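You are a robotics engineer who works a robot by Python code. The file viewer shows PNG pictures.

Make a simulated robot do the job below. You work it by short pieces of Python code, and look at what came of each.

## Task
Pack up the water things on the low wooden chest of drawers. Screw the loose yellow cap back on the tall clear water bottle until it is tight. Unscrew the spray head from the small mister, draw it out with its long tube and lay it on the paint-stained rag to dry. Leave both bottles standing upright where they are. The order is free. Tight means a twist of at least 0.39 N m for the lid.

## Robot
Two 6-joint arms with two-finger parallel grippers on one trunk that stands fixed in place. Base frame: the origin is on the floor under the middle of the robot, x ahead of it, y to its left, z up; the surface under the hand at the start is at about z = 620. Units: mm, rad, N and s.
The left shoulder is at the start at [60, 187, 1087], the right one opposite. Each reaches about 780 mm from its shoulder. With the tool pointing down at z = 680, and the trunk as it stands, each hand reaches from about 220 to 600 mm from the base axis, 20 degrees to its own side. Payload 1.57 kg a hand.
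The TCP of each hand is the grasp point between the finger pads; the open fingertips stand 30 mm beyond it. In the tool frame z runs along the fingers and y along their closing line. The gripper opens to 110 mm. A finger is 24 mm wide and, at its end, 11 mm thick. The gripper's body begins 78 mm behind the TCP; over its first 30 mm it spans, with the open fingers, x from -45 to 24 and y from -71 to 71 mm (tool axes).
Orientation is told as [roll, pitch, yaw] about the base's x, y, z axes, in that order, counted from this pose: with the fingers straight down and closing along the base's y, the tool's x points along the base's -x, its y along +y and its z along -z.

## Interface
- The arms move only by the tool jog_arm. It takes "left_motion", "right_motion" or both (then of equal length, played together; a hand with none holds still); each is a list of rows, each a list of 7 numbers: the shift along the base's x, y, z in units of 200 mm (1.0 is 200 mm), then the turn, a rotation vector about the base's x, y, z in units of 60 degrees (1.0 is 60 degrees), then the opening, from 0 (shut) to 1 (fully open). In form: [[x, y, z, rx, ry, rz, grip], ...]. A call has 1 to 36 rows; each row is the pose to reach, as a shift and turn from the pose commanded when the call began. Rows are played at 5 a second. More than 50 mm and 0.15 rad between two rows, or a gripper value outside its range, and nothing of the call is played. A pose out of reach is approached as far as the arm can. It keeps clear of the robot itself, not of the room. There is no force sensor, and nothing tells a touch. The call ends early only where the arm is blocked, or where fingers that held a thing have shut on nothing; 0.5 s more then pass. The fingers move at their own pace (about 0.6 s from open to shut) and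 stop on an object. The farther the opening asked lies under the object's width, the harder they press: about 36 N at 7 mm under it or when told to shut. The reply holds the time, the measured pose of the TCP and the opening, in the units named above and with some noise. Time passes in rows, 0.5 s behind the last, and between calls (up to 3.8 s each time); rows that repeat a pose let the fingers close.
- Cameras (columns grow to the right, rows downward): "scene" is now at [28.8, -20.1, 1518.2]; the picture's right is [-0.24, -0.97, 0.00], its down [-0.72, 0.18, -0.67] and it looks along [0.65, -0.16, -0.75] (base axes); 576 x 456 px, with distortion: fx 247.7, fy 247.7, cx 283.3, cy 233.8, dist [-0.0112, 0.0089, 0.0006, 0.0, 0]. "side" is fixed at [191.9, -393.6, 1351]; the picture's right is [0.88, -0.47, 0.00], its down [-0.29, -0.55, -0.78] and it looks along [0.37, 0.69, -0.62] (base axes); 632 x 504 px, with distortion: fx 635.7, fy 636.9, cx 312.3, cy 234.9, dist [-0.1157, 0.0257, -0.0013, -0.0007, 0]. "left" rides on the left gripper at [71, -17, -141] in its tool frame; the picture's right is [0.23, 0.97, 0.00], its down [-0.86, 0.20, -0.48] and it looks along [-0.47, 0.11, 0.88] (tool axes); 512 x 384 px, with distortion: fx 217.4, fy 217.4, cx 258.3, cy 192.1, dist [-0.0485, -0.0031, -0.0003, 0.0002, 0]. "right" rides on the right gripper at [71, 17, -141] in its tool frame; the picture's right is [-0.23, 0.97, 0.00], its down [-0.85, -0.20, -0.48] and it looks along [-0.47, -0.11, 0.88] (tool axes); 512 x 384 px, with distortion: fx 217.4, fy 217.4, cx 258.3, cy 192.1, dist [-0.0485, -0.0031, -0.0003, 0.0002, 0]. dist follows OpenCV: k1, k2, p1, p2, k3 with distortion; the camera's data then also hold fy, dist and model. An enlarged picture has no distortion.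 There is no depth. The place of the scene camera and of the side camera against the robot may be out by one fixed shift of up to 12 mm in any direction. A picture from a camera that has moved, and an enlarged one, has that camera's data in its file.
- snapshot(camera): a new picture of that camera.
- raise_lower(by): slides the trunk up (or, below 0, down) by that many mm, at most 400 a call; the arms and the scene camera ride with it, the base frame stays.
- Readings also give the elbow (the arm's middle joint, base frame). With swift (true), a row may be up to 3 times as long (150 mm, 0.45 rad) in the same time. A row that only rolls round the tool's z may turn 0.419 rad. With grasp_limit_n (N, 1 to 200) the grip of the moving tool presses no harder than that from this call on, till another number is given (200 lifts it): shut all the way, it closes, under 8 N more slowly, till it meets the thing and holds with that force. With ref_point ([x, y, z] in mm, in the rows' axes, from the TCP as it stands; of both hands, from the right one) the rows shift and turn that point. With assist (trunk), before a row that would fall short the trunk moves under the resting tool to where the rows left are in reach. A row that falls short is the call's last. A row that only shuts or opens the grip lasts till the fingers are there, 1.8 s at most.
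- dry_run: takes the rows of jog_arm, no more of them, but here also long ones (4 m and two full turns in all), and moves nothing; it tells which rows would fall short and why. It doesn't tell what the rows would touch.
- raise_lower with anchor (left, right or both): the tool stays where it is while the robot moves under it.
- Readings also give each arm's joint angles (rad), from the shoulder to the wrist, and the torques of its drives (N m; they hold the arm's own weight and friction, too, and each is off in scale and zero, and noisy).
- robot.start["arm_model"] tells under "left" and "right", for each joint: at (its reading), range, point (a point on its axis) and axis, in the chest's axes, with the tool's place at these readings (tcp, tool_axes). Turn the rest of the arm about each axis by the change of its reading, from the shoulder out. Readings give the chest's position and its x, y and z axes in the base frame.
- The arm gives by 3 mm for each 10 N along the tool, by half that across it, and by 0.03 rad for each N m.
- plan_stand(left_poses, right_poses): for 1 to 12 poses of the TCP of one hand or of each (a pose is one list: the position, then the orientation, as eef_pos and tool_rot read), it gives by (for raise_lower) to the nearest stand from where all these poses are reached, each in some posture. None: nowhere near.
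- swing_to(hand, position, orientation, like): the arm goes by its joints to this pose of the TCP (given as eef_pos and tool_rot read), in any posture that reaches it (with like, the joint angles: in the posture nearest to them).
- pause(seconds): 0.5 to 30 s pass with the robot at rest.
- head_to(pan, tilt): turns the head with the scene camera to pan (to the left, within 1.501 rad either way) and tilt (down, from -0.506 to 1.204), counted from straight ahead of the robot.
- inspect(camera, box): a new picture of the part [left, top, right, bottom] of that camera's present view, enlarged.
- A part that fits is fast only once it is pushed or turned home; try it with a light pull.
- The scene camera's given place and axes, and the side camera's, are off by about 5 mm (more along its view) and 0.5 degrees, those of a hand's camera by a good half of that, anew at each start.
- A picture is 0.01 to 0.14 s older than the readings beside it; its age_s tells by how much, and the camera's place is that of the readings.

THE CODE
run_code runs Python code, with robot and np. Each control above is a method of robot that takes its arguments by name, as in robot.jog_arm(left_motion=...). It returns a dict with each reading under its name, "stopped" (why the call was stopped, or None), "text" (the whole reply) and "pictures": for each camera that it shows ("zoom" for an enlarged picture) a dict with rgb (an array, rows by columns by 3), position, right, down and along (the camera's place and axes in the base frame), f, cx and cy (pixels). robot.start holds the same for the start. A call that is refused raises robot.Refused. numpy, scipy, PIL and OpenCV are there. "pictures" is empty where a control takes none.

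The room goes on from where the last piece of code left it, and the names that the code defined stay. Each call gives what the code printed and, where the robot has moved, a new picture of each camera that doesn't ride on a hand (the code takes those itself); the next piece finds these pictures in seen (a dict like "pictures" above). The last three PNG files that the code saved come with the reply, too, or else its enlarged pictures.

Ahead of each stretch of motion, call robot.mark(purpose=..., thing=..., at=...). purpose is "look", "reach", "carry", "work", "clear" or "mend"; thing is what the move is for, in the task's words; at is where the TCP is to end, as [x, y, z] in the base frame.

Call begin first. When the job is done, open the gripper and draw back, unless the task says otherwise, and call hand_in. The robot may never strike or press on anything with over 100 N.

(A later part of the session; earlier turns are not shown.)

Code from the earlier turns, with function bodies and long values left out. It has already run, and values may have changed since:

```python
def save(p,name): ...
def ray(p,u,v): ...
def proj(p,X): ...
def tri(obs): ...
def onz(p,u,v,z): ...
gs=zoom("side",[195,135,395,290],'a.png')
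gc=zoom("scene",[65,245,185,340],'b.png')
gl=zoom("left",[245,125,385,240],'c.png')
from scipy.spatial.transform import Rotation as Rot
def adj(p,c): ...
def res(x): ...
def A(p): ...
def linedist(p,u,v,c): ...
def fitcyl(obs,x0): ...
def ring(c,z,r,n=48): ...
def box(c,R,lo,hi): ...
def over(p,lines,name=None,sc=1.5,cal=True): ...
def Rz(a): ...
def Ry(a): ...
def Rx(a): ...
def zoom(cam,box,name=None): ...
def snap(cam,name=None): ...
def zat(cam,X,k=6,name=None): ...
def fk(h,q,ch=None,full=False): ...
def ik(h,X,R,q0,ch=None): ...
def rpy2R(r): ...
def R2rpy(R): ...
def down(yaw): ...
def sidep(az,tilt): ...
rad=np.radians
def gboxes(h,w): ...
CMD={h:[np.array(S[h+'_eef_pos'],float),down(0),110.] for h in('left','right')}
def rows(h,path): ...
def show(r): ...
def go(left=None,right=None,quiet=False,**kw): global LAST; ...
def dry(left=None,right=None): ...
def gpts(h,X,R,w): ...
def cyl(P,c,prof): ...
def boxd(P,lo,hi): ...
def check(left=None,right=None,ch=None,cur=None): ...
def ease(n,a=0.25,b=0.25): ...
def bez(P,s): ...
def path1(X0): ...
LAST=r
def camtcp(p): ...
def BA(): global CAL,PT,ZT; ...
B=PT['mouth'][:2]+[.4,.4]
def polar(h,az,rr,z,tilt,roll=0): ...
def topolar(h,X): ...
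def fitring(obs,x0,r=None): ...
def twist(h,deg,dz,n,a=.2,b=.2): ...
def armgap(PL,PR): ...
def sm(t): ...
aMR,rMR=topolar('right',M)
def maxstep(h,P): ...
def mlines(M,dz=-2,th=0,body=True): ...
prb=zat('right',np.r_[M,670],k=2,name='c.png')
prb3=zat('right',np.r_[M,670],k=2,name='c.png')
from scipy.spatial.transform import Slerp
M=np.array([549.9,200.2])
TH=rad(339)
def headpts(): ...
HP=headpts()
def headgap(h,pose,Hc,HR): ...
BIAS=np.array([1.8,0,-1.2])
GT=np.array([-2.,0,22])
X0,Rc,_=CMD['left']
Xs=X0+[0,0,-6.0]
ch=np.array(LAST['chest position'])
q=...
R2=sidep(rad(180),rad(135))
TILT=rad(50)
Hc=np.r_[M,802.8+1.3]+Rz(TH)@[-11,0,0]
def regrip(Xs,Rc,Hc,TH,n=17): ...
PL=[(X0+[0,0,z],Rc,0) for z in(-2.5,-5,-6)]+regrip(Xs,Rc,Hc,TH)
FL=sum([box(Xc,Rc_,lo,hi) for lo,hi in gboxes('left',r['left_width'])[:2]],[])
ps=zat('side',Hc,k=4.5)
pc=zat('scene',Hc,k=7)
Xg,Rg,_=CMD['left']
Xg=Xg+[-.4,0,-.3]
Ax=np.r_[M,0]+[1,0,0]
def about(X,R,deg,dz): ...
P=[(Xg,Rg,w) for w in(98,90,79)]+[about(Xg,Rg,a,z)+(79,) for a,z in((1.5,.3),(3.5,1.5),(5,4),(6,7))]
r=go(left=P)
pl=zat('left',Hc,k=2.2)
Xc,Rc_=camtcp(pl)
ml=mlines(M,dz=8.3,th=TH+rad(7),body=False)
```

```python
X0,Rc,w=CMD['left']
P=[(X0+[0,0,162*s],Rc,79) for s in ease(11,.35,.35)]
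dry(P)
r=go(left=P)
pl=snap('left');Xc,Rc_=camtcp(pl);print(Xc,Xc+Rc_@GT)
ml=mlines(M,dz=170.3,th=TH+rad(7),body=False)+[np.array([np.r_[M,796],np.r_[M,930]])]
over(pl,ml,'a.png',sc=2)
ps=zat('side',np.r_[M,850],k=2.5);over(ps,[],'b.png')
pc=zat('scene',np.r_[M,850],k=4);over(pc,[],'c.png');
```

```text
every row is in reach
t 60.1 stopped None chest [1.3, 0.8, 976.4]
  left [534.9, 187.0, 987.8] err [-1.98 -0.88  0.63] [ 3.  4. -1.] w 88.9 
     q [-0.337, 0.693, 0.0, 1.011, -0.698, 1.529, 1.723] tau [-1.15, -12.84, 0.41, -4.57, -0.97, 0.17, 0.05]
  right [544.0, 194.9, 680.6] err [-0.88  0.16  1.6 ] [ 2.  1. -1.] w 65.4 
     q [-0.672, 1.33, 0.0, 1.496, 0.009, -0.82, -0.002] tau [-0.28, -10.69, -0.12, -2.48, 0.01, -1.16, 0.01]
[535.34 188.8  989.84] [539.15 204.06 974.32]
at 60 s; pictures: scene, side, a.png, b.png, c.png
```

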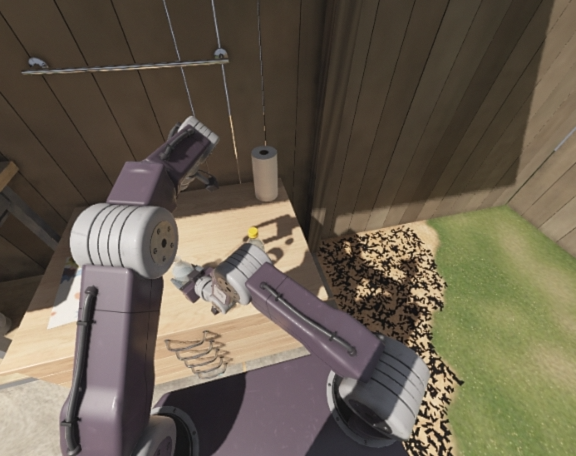

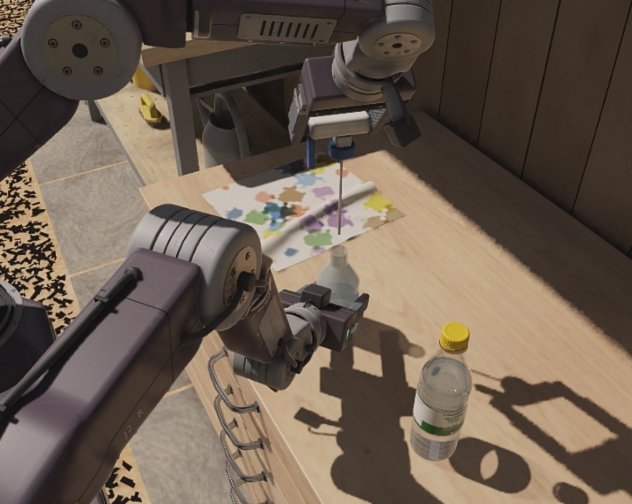

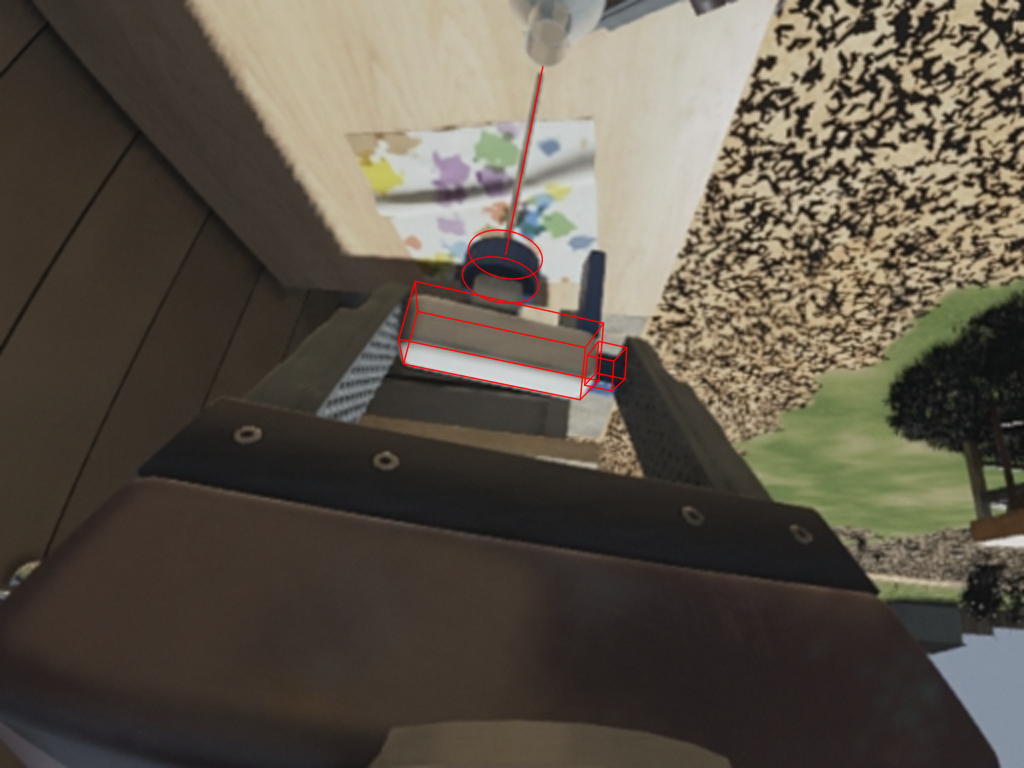

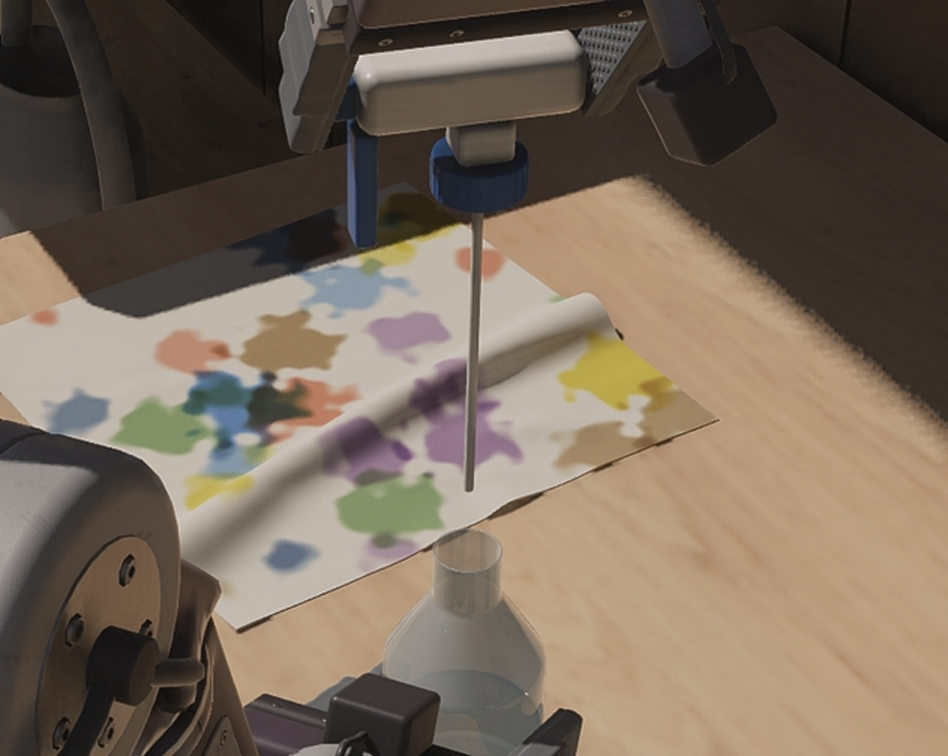

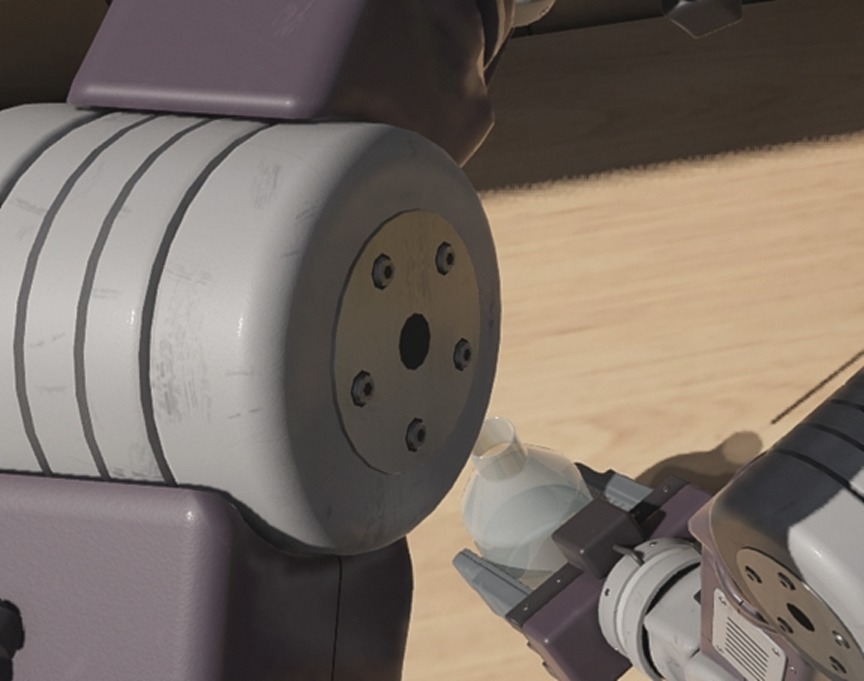

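```python
print('ridge',[onz(A(gl),u,v,632).round() for u,v in[(160,43),(175,130),(173,260),(160,350)]])
print('ridge end',tri([(A(gs),200,358),(A(gc),358,344),(A(gl),160,42)]))
tip,e_=tri([(A(pl),539/2,75/2),(A(ps),469.5/1.5,490/1.5)]);TIP=(tip-Xc)@Rc_;print('tip',tip,e_,TIP)
X0,Rc,w=CMD['left'];G0=X0+Rc@GT
R2=sidep(rad(184),rad(142));G2=np.array([578,538,662.])
sl=Slerp([0,1],Rot.from_matrix([Rc,R2]));n=24
PL=[]
for s,u in zip(ease(n,.25,.45),np.r_[ease(n-2,.25,.25),1,1]):
    R=sl(min(u,1)).as_matrix();G=bez([G0,[525,350,975],[555,535,830],G2],s);PL.append((G-R@GT,R,79))
print([(p[0]+p[1]@TIP).round() for p in PL[::2]],PL[-1][0]+PL[-1][1]@TIP)
XR,RR,_=CMD['right']
RP=[[aMR,rMR-7,679,rad(25),0],[aMR,rMR-60,700,rad(32),0],[aMR,rMR-110,740,rad(40),0],[aMR-.06,rMR-150,800,rad(46),0]]
PR=[(XR,RR,w) for w in(64,70,80,95)]+[polar('right',*bez(RP,s))+(110,) for s in ease(14,.4,.4)]
PR+=[PR[-1]]*(n-len(PR))
check(PL,PR);armgap(PL,PR);dry(PL,PR)
```

```text
ridge [array([514., 409., 632.]), array([579., 441., 632.]), array([697., 476., 632.]), array([797., 495., 632.])]
ridge end (array([508.99, 403.86, 645.39]), [np.float64(1.9), np.float64(3.8), np.float64(2.2)])
tip [552.37 205.41 795.21] [np.float64(1.0), np.float64(1.0)] [110.03 -13.16 161.76]
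[array([555., 205., 793.]), array([563., 214., 793.]), array([581., 236., 794.]), array([611., 275., 790.]), array([643., 323., 781.]), array([676., 374., 766.]), array([706., 428., 746.]), array([730., 477., 725.]), array([745., 519., 709.]), array([752., 548., 692.]), array([754., 562., 677.]), array([756., 564., 666.])] [755.75 563.62 664.24]
 0 |l [537. 190. 987.] d2 r0.01 q[-0.69  1.52  1.73] e0 m0.49 B198 M140 T334 |r [545. 195. 679.] d0 r0.00 q[ 0.   -0.81 -0.  ] e0 m0.15 B96 M0 T21 HH193
 1 |l [536. 198. 988.] d7 r0.04 q[-0.68  1.5   1.74] e0 m0.51 B205 M139 T333 |r [545. 195. 679.] d0 r0.00 q[ 0.   -0.81 -0.  ] e0 m0.15 B96 M1 T21 HH193
 2 |l [535. 210. 987.] d12 r0.06 q[-0.65  1.46  1.77] e0 m0.55 B215 M138 T330 |r [545. 195. 679.] d0 r0.00 q[ 0.   -0.81 -0.  ] e0 m0.15 B96 M6 T21 HH193
 3 |l [534. 228. 986.] d18 r0.09 q[-0.62  1.4   1.81] e0 m0.61 B231 M136 T326 |r [545. 195. 679.] d0 r0.00 q[ 0.   -0.81 -0.  ] e0 m0.15 B96 M7 T21 HH193
 4 |l [533. 251. 983.] d23 r0.11 q[-0.57  1.32  1.85] e0 m0.69 B249 M134 T320 |r [543. 194. 680.] d2 r0.00 q[ 0.   -0.81 -0.  ] e0 m0.15 B97 M8 T22 HH192
 5 |l [532. 279. 976.] d29 r0.14 q[-0.5   1.21  1.88] e0 m0.79 B270 M134 T310 |r [539. 191. 682.] d5 r0.01 q[ 0.   -0.81 -0.  ] e0 m0.15 B96 M12 T26 HH190
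 6 |l [532. 310. 966.] d32 r0.14 q[-0.43  1.1   1.9 ] e0 m0.82 B293 M137 T297 |r [533. 186. 686.] d9 r0.02 q[ 0.   -0.81 -0.  ] e0 m0.15 B95 M18 T33 HH188
 7 |l [533. 340. 953.] d33 r0.14 q[-0.35  0.99  1.9 ] e0 m0.82 B318 M144 T283 |r [524. 178. 691.] d13 r0.03 q[ 0.   -0.81 -0.  ] e0 m0.15 B93 M21 T43 HH190
 8 |l [534. 369. 937.] d34 r0.14 q[-0.25  0.88  1.88] e0 m0.83 B343 M154 T266 |r [513. 169. 700.] d17 r0.04 q[ 0.  -0.8 -0. ] e0 m0.16 B92 M23 T52 HH200
 9 |l [536. 397. 918.] d34 r0.14 q[-0.13  0.78  1.84] e0 m0.87 B369 M166 T247 |r [500. 157. 711.] d21 r0.04 q[ 0.   -0.77 -0.  ] e0 m0.19 B91 M29 T62 HH217
10 |l [538. 424. 897.] d34 r0.14 q[0.01 0.69 1.78] e0 m0.92 B395 M182 T225 |r [487. 145. 725.] d22 r0.05 q[ 0.   -0.73 -0.  ] e0 m0.23 B89 M29 T75 HH225
11 |l [541. 449. 873.] d34 r0.14 q[0.17 0.62 1.7 ] e0 m0.98 B420 M191 T201 |r [476. 131. 740.] d23 r0.05 q[ 0.   -0.67 -0.  ] e0 m0.29 B86 M27 T89 HH237
12 |l [544. 471. 848.] d34 r0.14 q[0.37 0.55 1.59] e0 m1.06 B435 M198 T176 |r [466. 118. 757.] d23 r0.04 q[ 0.  -0.6 -0. ] e0 m0.36 B82 M34 T105 HH256
13 |l [547. 490. 822.] d33 r0.14 q[0.58 0.51 1.46] e0 m1.14 B449 M207 T151 |r [459. 106. 771.] d20 r0.04 q[ 0.   -0.54 -0.  ] e0 m0.42 B79 M45 T120 HH264
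14 |l [549. 505. 796.] d30 r0.14 q[0.82 0.49 1.31] e0 m1.21 B457 M217 T128 |r [454.  97. 783.] d16 r0.03 q[ 0.   -0.48 -0.  ] e0 m0.4 B78 M53 T131 HH277
15 |l [552. 516. 772.] d26 r0.14 q[1.06 0.48 1.17] e0 m1.23 B464 M226 T107 |r [451.  89. 792.] d12 r0.02 q[ 0.   -0.44 -0.  ] e0 m0.38 B74 M60 T140 HH289
16 |l [554. 525. 751.] d23 r0.14 q[1.3  0.5  1.03] e0 m1.25 B470 M234 T89 |r [450.  85. 798.] d7 r0.01 q[ 0.   -0.41 -0.  ] e0 m0.37 B72 M63 T146 HH298
17 |l [556. 530. 731.] d20 r0.11 q[1.48 0.52 0.93] e0 m1.26 B474 M236 T74 |r [449.  84. 800.] d2 r0.00 q[ 0.  -0.4 -0. ] e0 m0.37 B71 M64 T148 HH303
18 |l [558. 533. 715.] d17 r0.09 q[1.62 0.54 0.87] e0 m1.25 B477 M235 T60 |r [449.  84. 800.] d0 r0.00 q[ 0.  -0.4 -0. ] e0 m0.37 B71 M64 T148 HH306
19 |l [559. 535. 701.] d14 r0.06 q[1.7  0.57 0.83] e0 m1.16 B480 M234 T49 |r [449.  84. 800.] d0 r0.00 q[ 0.  -0.4 -0. ] e0 m0.37 B71 M64 T148 HH307
20 |l [560. 536. 691.] d11 r0.04 q[1.76 0.58 0.81] e0 m1.11 B481 M233 T40 |r [449.  84. 800.] d0 r0.00 q[ 0.  -0.4 -0. ] e0 m0.37 B71 M64 T148 HH308
21 |l [561. 537. 683.] d8 r0.01 q[1.77 0.58 0.8 ] e0 m1.09 B481 M233 T33 |r [449.  84. 800.] d0 r0.00 q[ 0.  -0.4 -0. ] e0 m0.37 B71 M64 T148 HH309
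22 |l [562. 537. 679.] d5 r0.00 q[1.78 0.58 0.8 ] e0 m1.09 B481 M233 T28 |r [449.  84. 800.] d0 r0.00 q[ 0.  -0.4 -0. ] e0 m0.37 B71 M64 T148 HH310
23 |l [562. 537. 677.] d2 r0.00 q[1.78 0.58 0.8 ] e0 m1.09 B481 M232 T27 |r [449.  84. 800.] d0 r0.00 q[ 0.  -0.4 -0. ] e0 m0.37 B71 M64 T148 HH310
axis-axis, axis-hand [(201, 180), (207, 183), (216, 190), (227, 201), (238, 216), (248, 234), (255, 253), (260, 275), (265, 301), (272, 305), (280, 294), (288, 284), (297, 278), (304, 276), (309, 277), (314, 276), (316, 276), (317, 276), (318, 276), (318, 276), (318, 276), (318, 276), (318, 276), (318, 276)]
every row is in reach
at 60 s; pictures: scene, side
```

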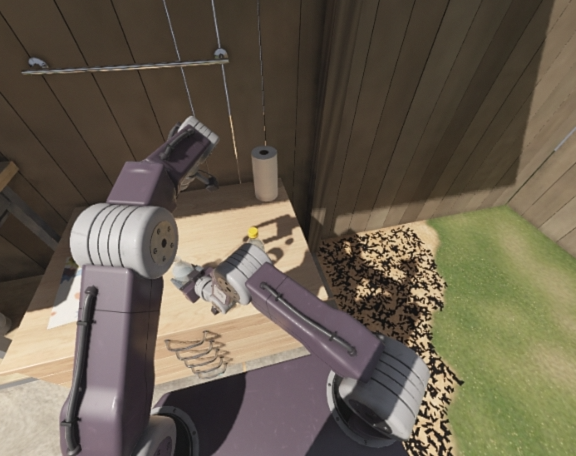

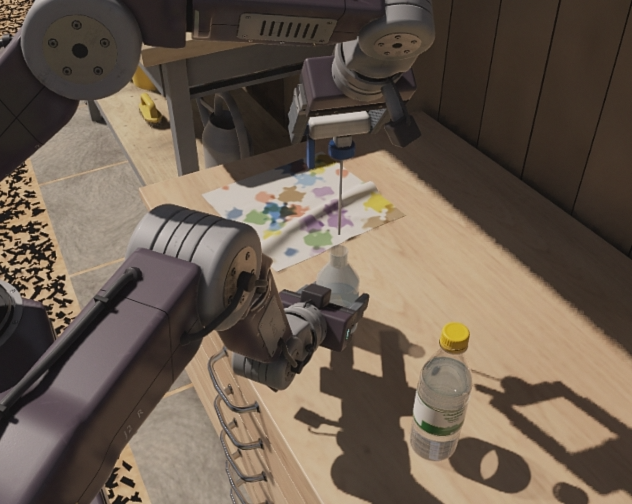

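```python
G2=np.array([576,546,658.]);PL=[]
for s,u in zip(ease(n,.25,.45),np.r_[ease(n-2,.25,.25),1,1]):
    R=sl(min(u,1)).as_matrix();G=bez([G0,[525,350,975],[555,540,830],G2],s);PL.append((G-R@GT,R,79))
dry(PL,PR)
robot.mark(purpose="carry",thing="spray head",at=[float(v) for v in PL[-1][0]-[0,0,21]])
r=go(PL,PR)
pl=snap('left');Xc,Rc_=camtcp(pl);print(Xc,Xc+Rc_@GT,Xc+Rc_@TIP)
over(pl,[],'a.png',sc=2)
ps=zat('side',[650,540,640],k=3);over(ps,[],'b.png')
pr=zat('right',[620,540,650],k=4);over(pr,[],'c.png',sc=2);
```

```text
every row is in reach
t 65.2 stopped None chest [1.4, 1.4, 977.6]
  left [558.4, 545.5, 673.2] err [-1.53  0.62  0.08] [-3.  5. -4.] w 88.9 
     q [0.841, 1.344, 0.0, 1.166, 1.73, 0.588, 0.838] tau [-0.92, -14.88, 0.49, -4.25, 0.51, 0.82, -0.05]
  right [446.7, 84.7, 798.8] err [-2.54  1.04 -1.2 ] [-2. -0. -2.] w 109.8 
     q [-0.613, 0.571, 0.0, 2.208, 0.016, -0.407, -0.009] tau [-0.14, -7.88, -0.04, -2.36, 0.0, -0.89, 0.08]
[559.42 546.18 673.06] [575.38 547.31 657.83] [753.19 572.64 658.89]
at 65 s; pictures: scene, side, a.png, b.png, c.png
```

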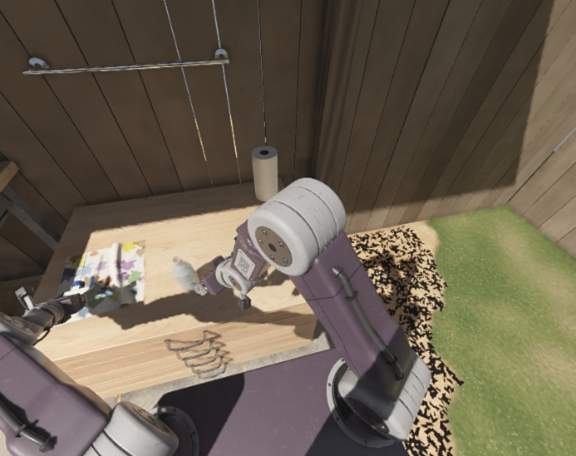

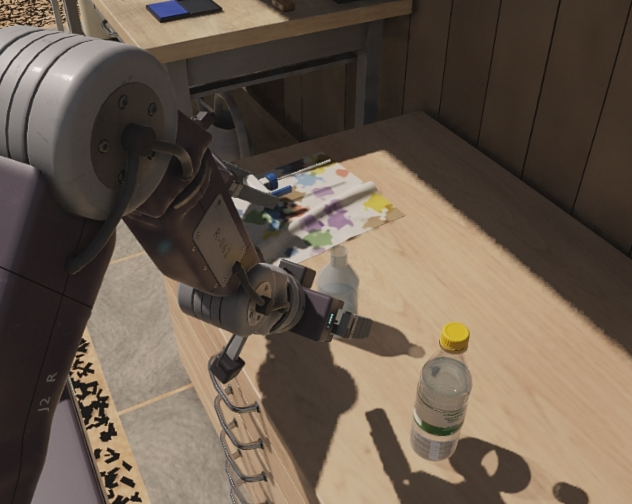

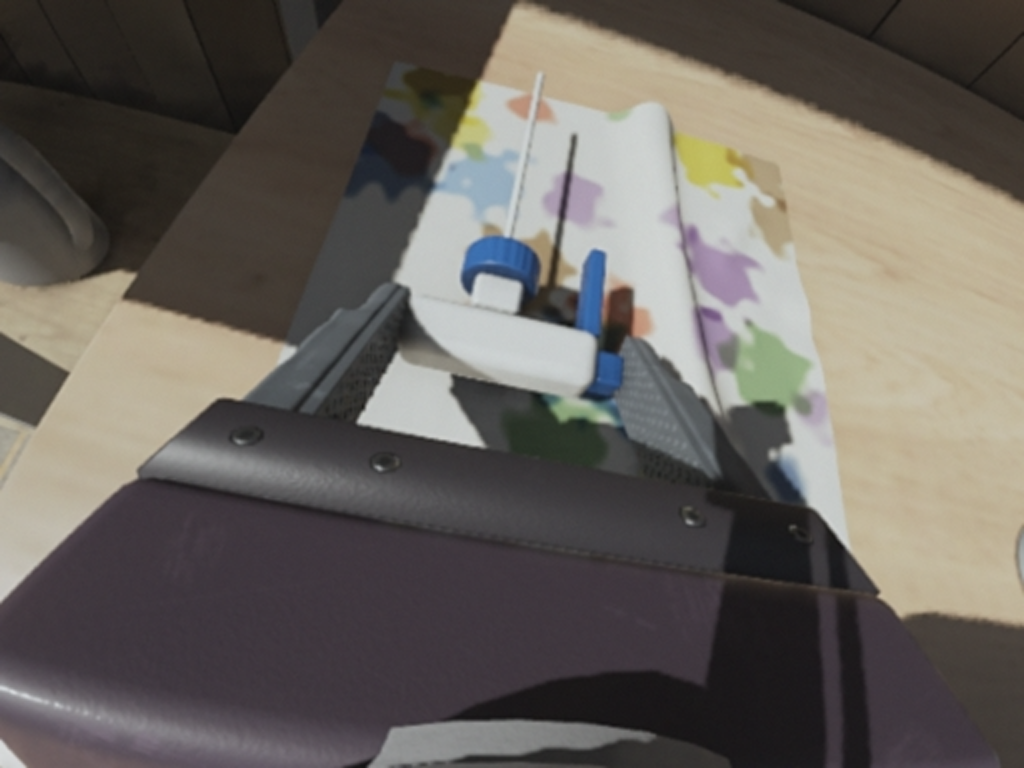

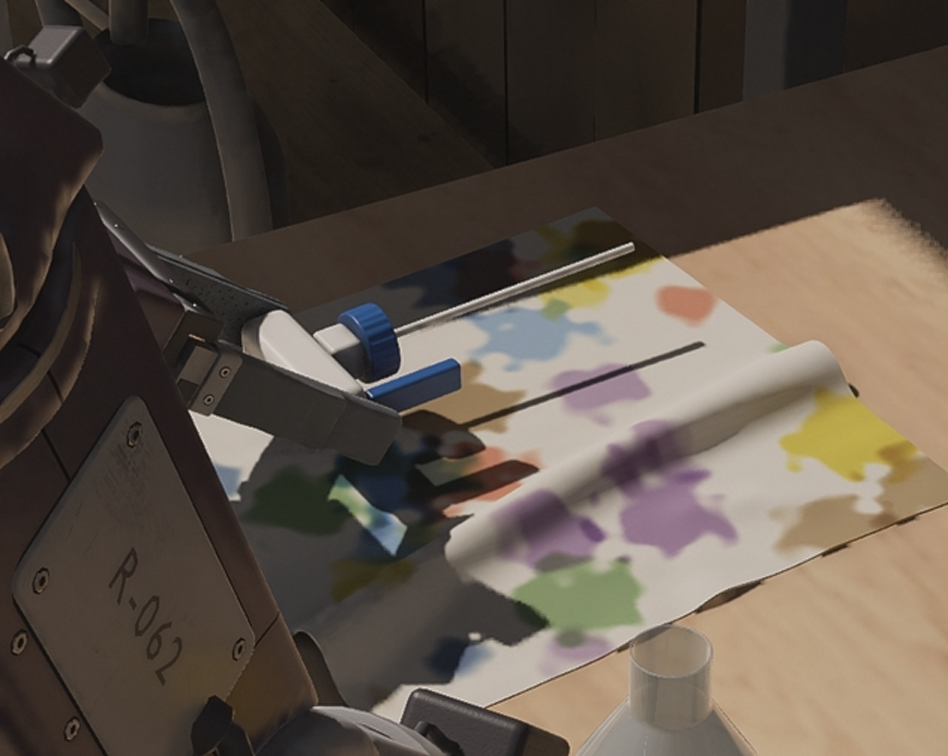

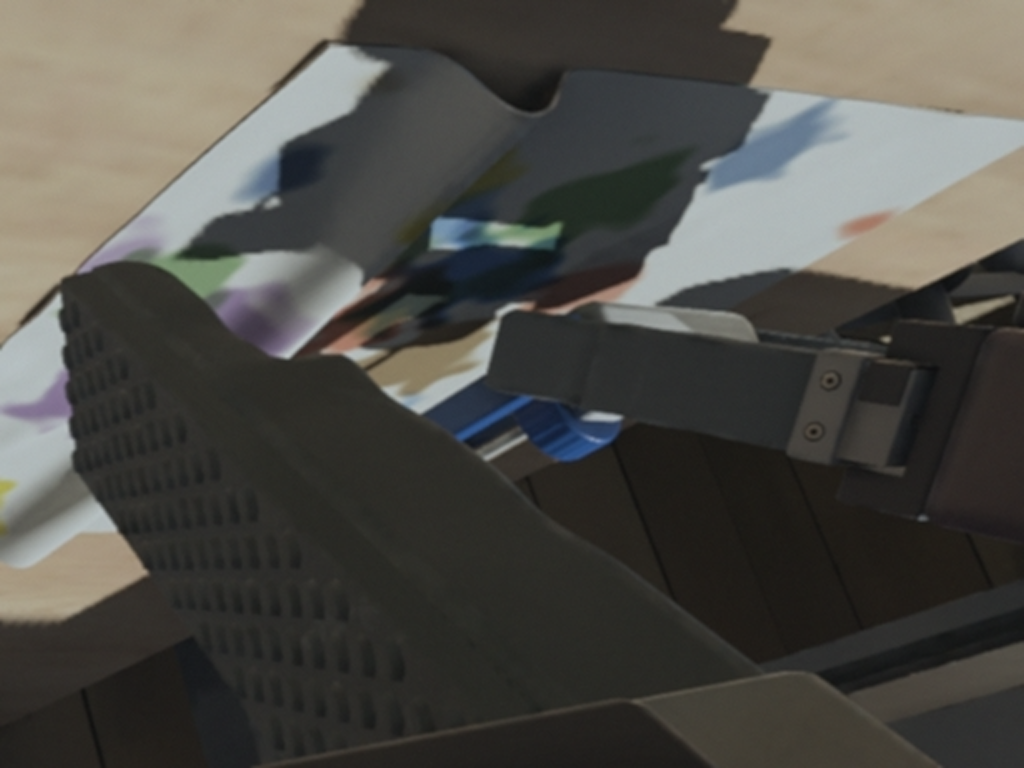

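```python
X0,Rc,w=CMD['left']
r=go(left=[(X0+np.array([-3,0,-21])*s,Rc,79) for s in ease(6,.2,.7)])
pl=zat('left',[620,550,635],k=1.8);Xc,Rc_=camtcp(pl);print(Xc,Xc+Rc_@GT,Xc+Rc_@TIP)
over(pl,[],'a.png',sc=2)
ps=zat('side',[620,540,635],k=5);over(ps,[],'b.png')
pr=zat('right',[590,540,635],k=6);over(pr,[],'c.png',sc=2);
```

```text
t 66.5 stopped None chest [1.4, 1.5, 977.6]
  left [556.3, 545.0, 653.2] err [-0.63  0.12  1.08] [-3.  5. -4.] w 88.9 
     q [0.845, 1.403, 0.0, 1.126, 1.756, 0.595, 0.803] tau [-1.14, -14.86, 0.45, -4.4, 0.49, 0.85, -0.04]
  right [446.7, 84.7, 798.8] err [-2.54  1.04 -1.2 ] [-2. -0. -2.] w 109.8 
     q [-0.613, 0.571, 0.0, 2.208, 0.016, -0.407, -0.009] tau [-0.12, -7.88, -0.08, -2.37, -0.01, -0.9, 0.08]
[555.23 544.79 652.67] [571.2  545.84 637.45] [749.01 571.17 638.53]
at 67 s; pictures: scene, side, a.png, b.png, c.png
```

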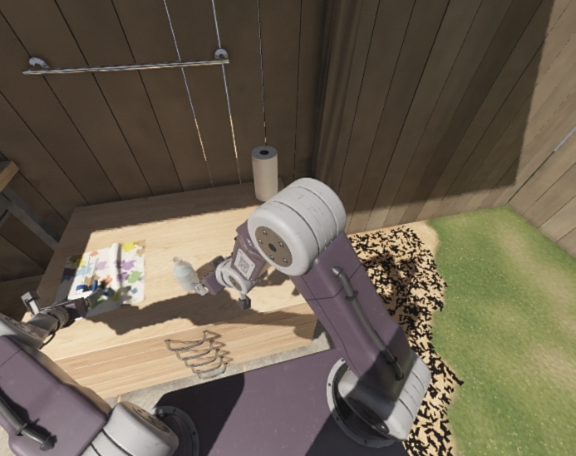

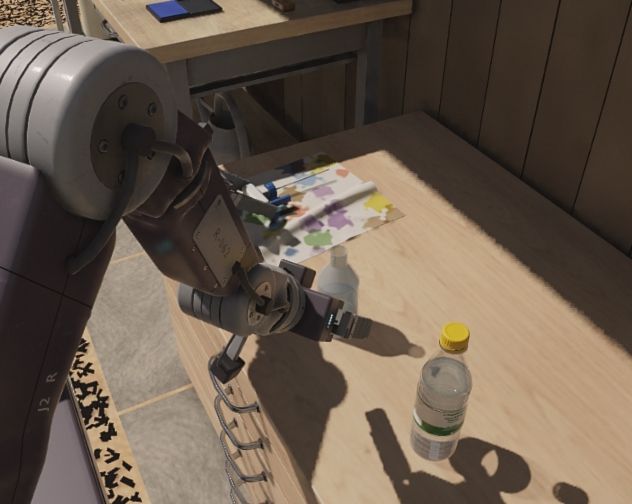

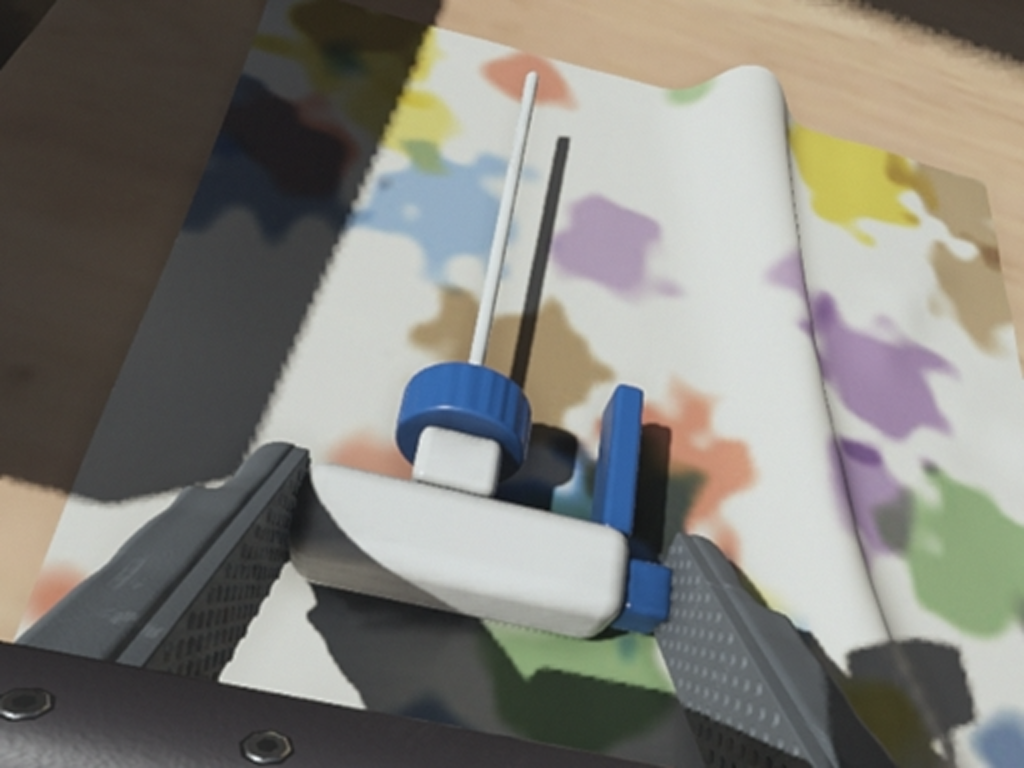

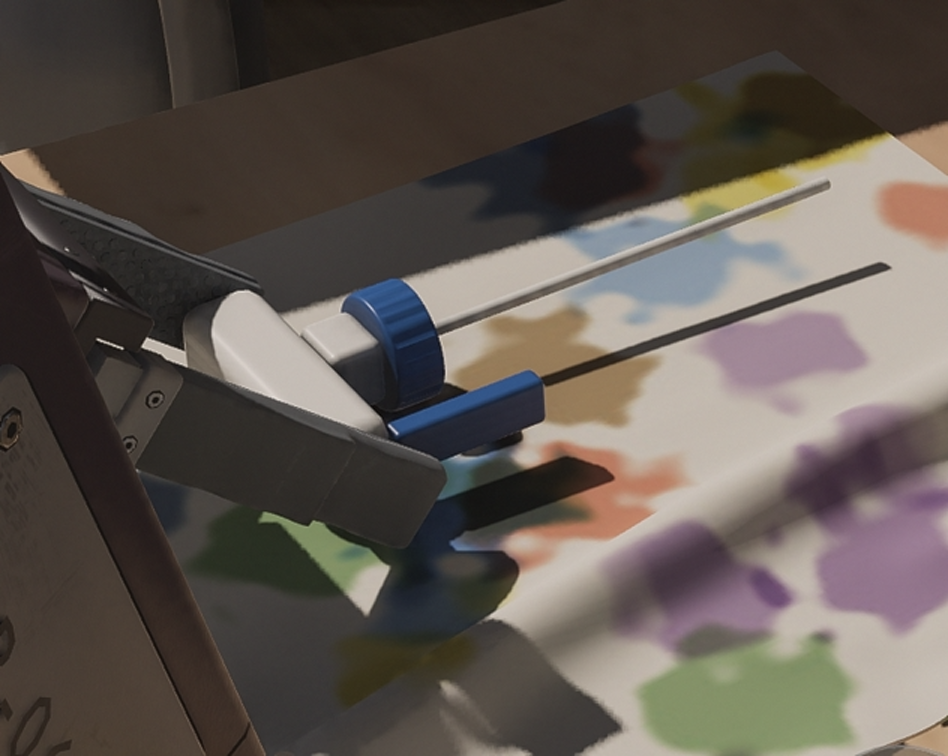

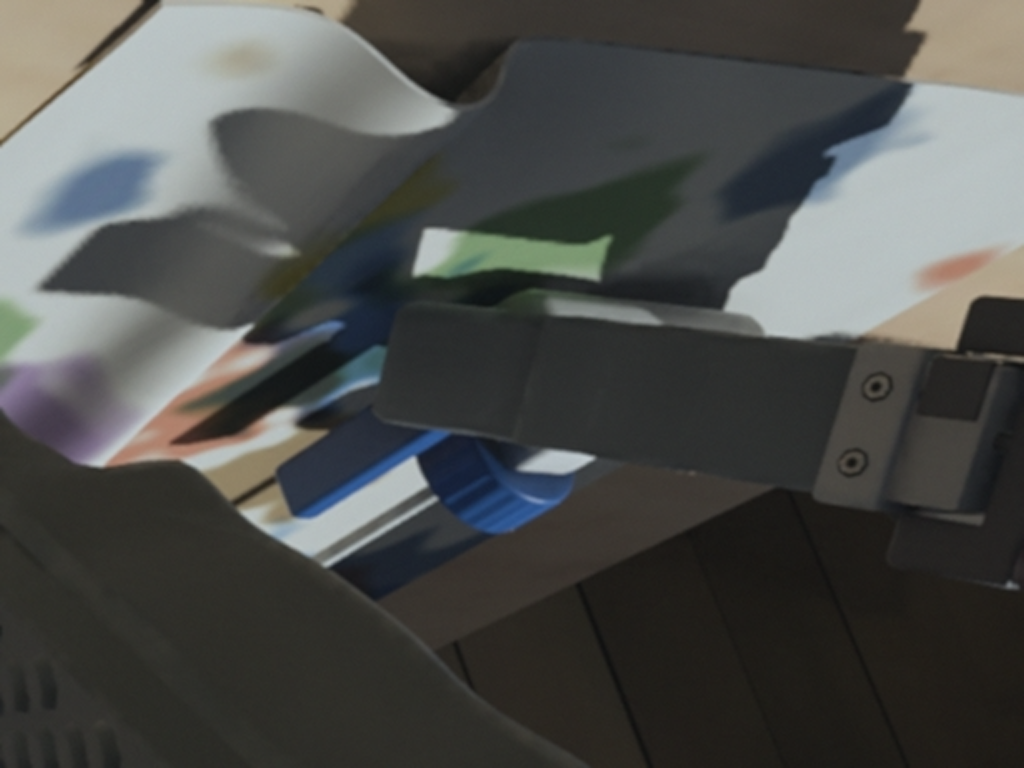

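```python
X0,Rc,w=CMD['left'];X1=X0+[0,0,-1.8]
P=[(X1,Rc,79),(X1,Rc,92),(X1+[0,0,.5],Rc,104),(X1+[0,0,2],Rc,108)]
P+=[(bez([X1+[0,0,2],X1+[-20,0,50],X1+[-70,-25,135]],s),Rc,110) for s in ease(10,.45,.35)]
dry(P)
robot.mark(purpose="clear",thing="spray head",at=[float(v) for v in P[-1][0]])
r=go(left=P)
pl=zat('left',[640,550,630],k=2.2);over(pl,[],'a.png',sc=1.6)
ps=zat('side',[550,80,720],k=2.2);over(ps,[ring(M,620,32.5),ring(B,622,32)],'b.png')
ps2=zat('side',np.r_[B,828],k=9);over(ps2,[],'c.png',sc=1.2);
```

```text
every row is in reach
t 69.6 stopped None chest [1.0, 1.2, 977.6]
  left [484.7, 520.5, 785.2] err [-2.23  0.62 -0.12] [-3.  2.  1.] w 108.0 
     q [0.939, 0.86, 0.0, 1.749, 1.775, 0.661, 0.684] tau [-0.65, -12.05, 0.53, -4.13, 0.35, 1.03, 0.01]
  right [446.7, 84.7, 798.9] err [-2.54  1.04 -1.1 ] [-2. -0. -2.] w 109.8 
     q [-0.613, 0.572, 0.0, 2.206, 0.016, -0.407, -0.009] tau [-0.13, -7.99, -0.07, -2.23, -0.04, -0.92, 0.11]
at 70 s; pictures: scene, side, a.png, b.png, c.png
```

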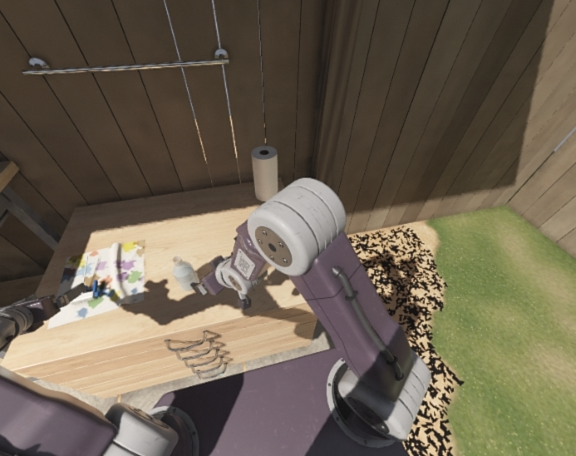

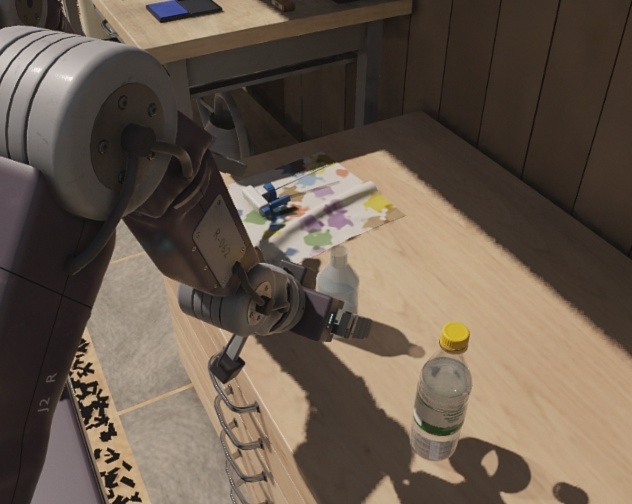

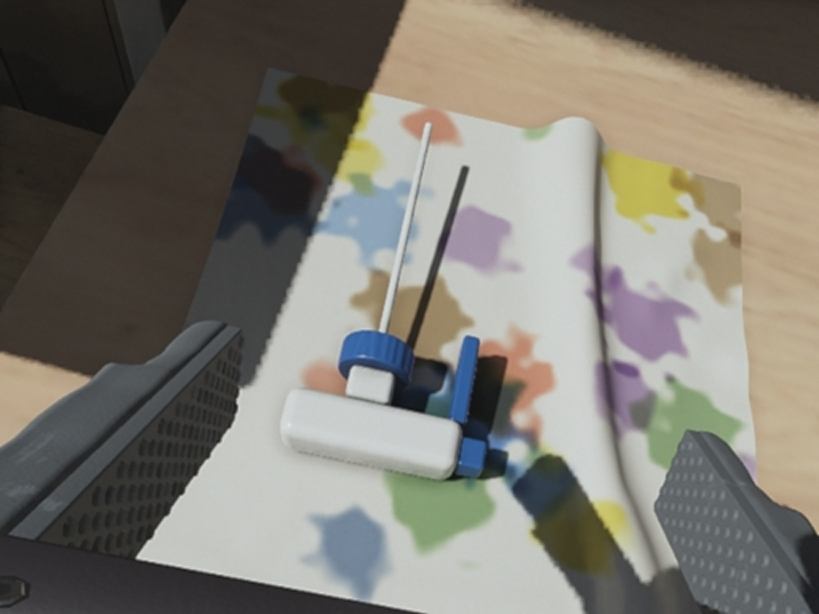

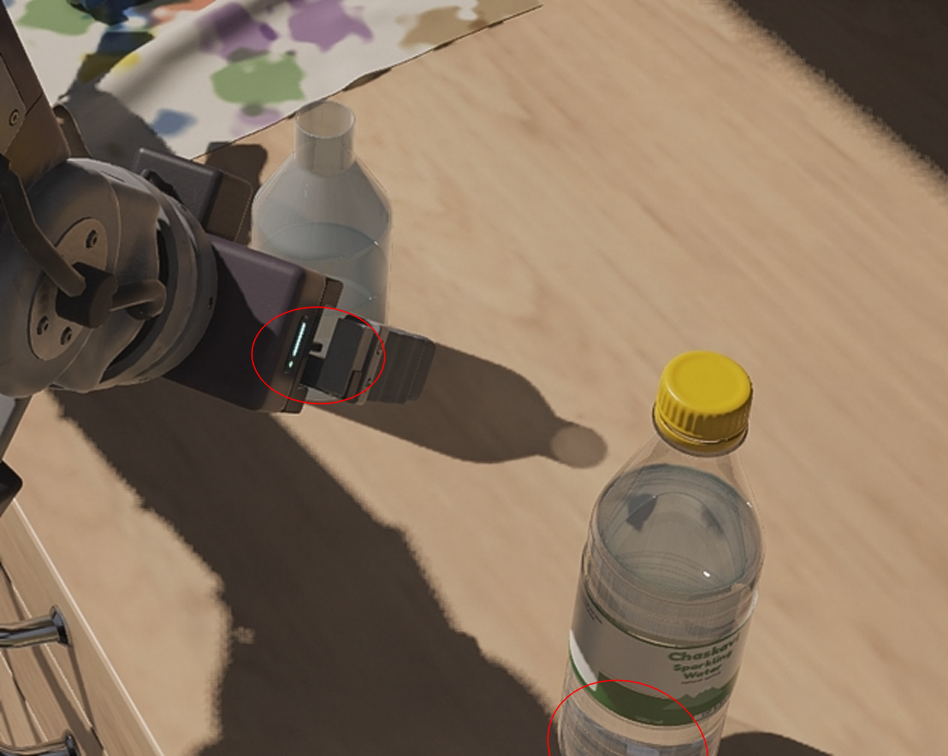

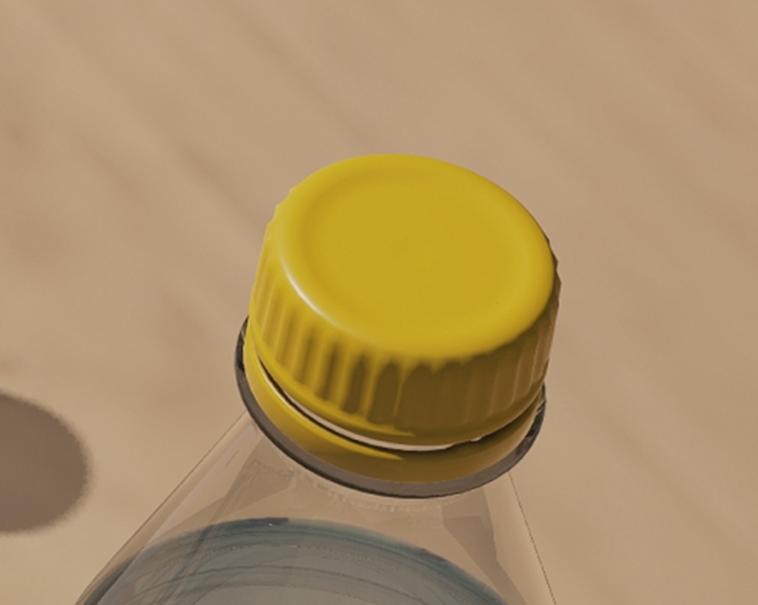

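Request:
hand_in()

```text
Handed in.
```

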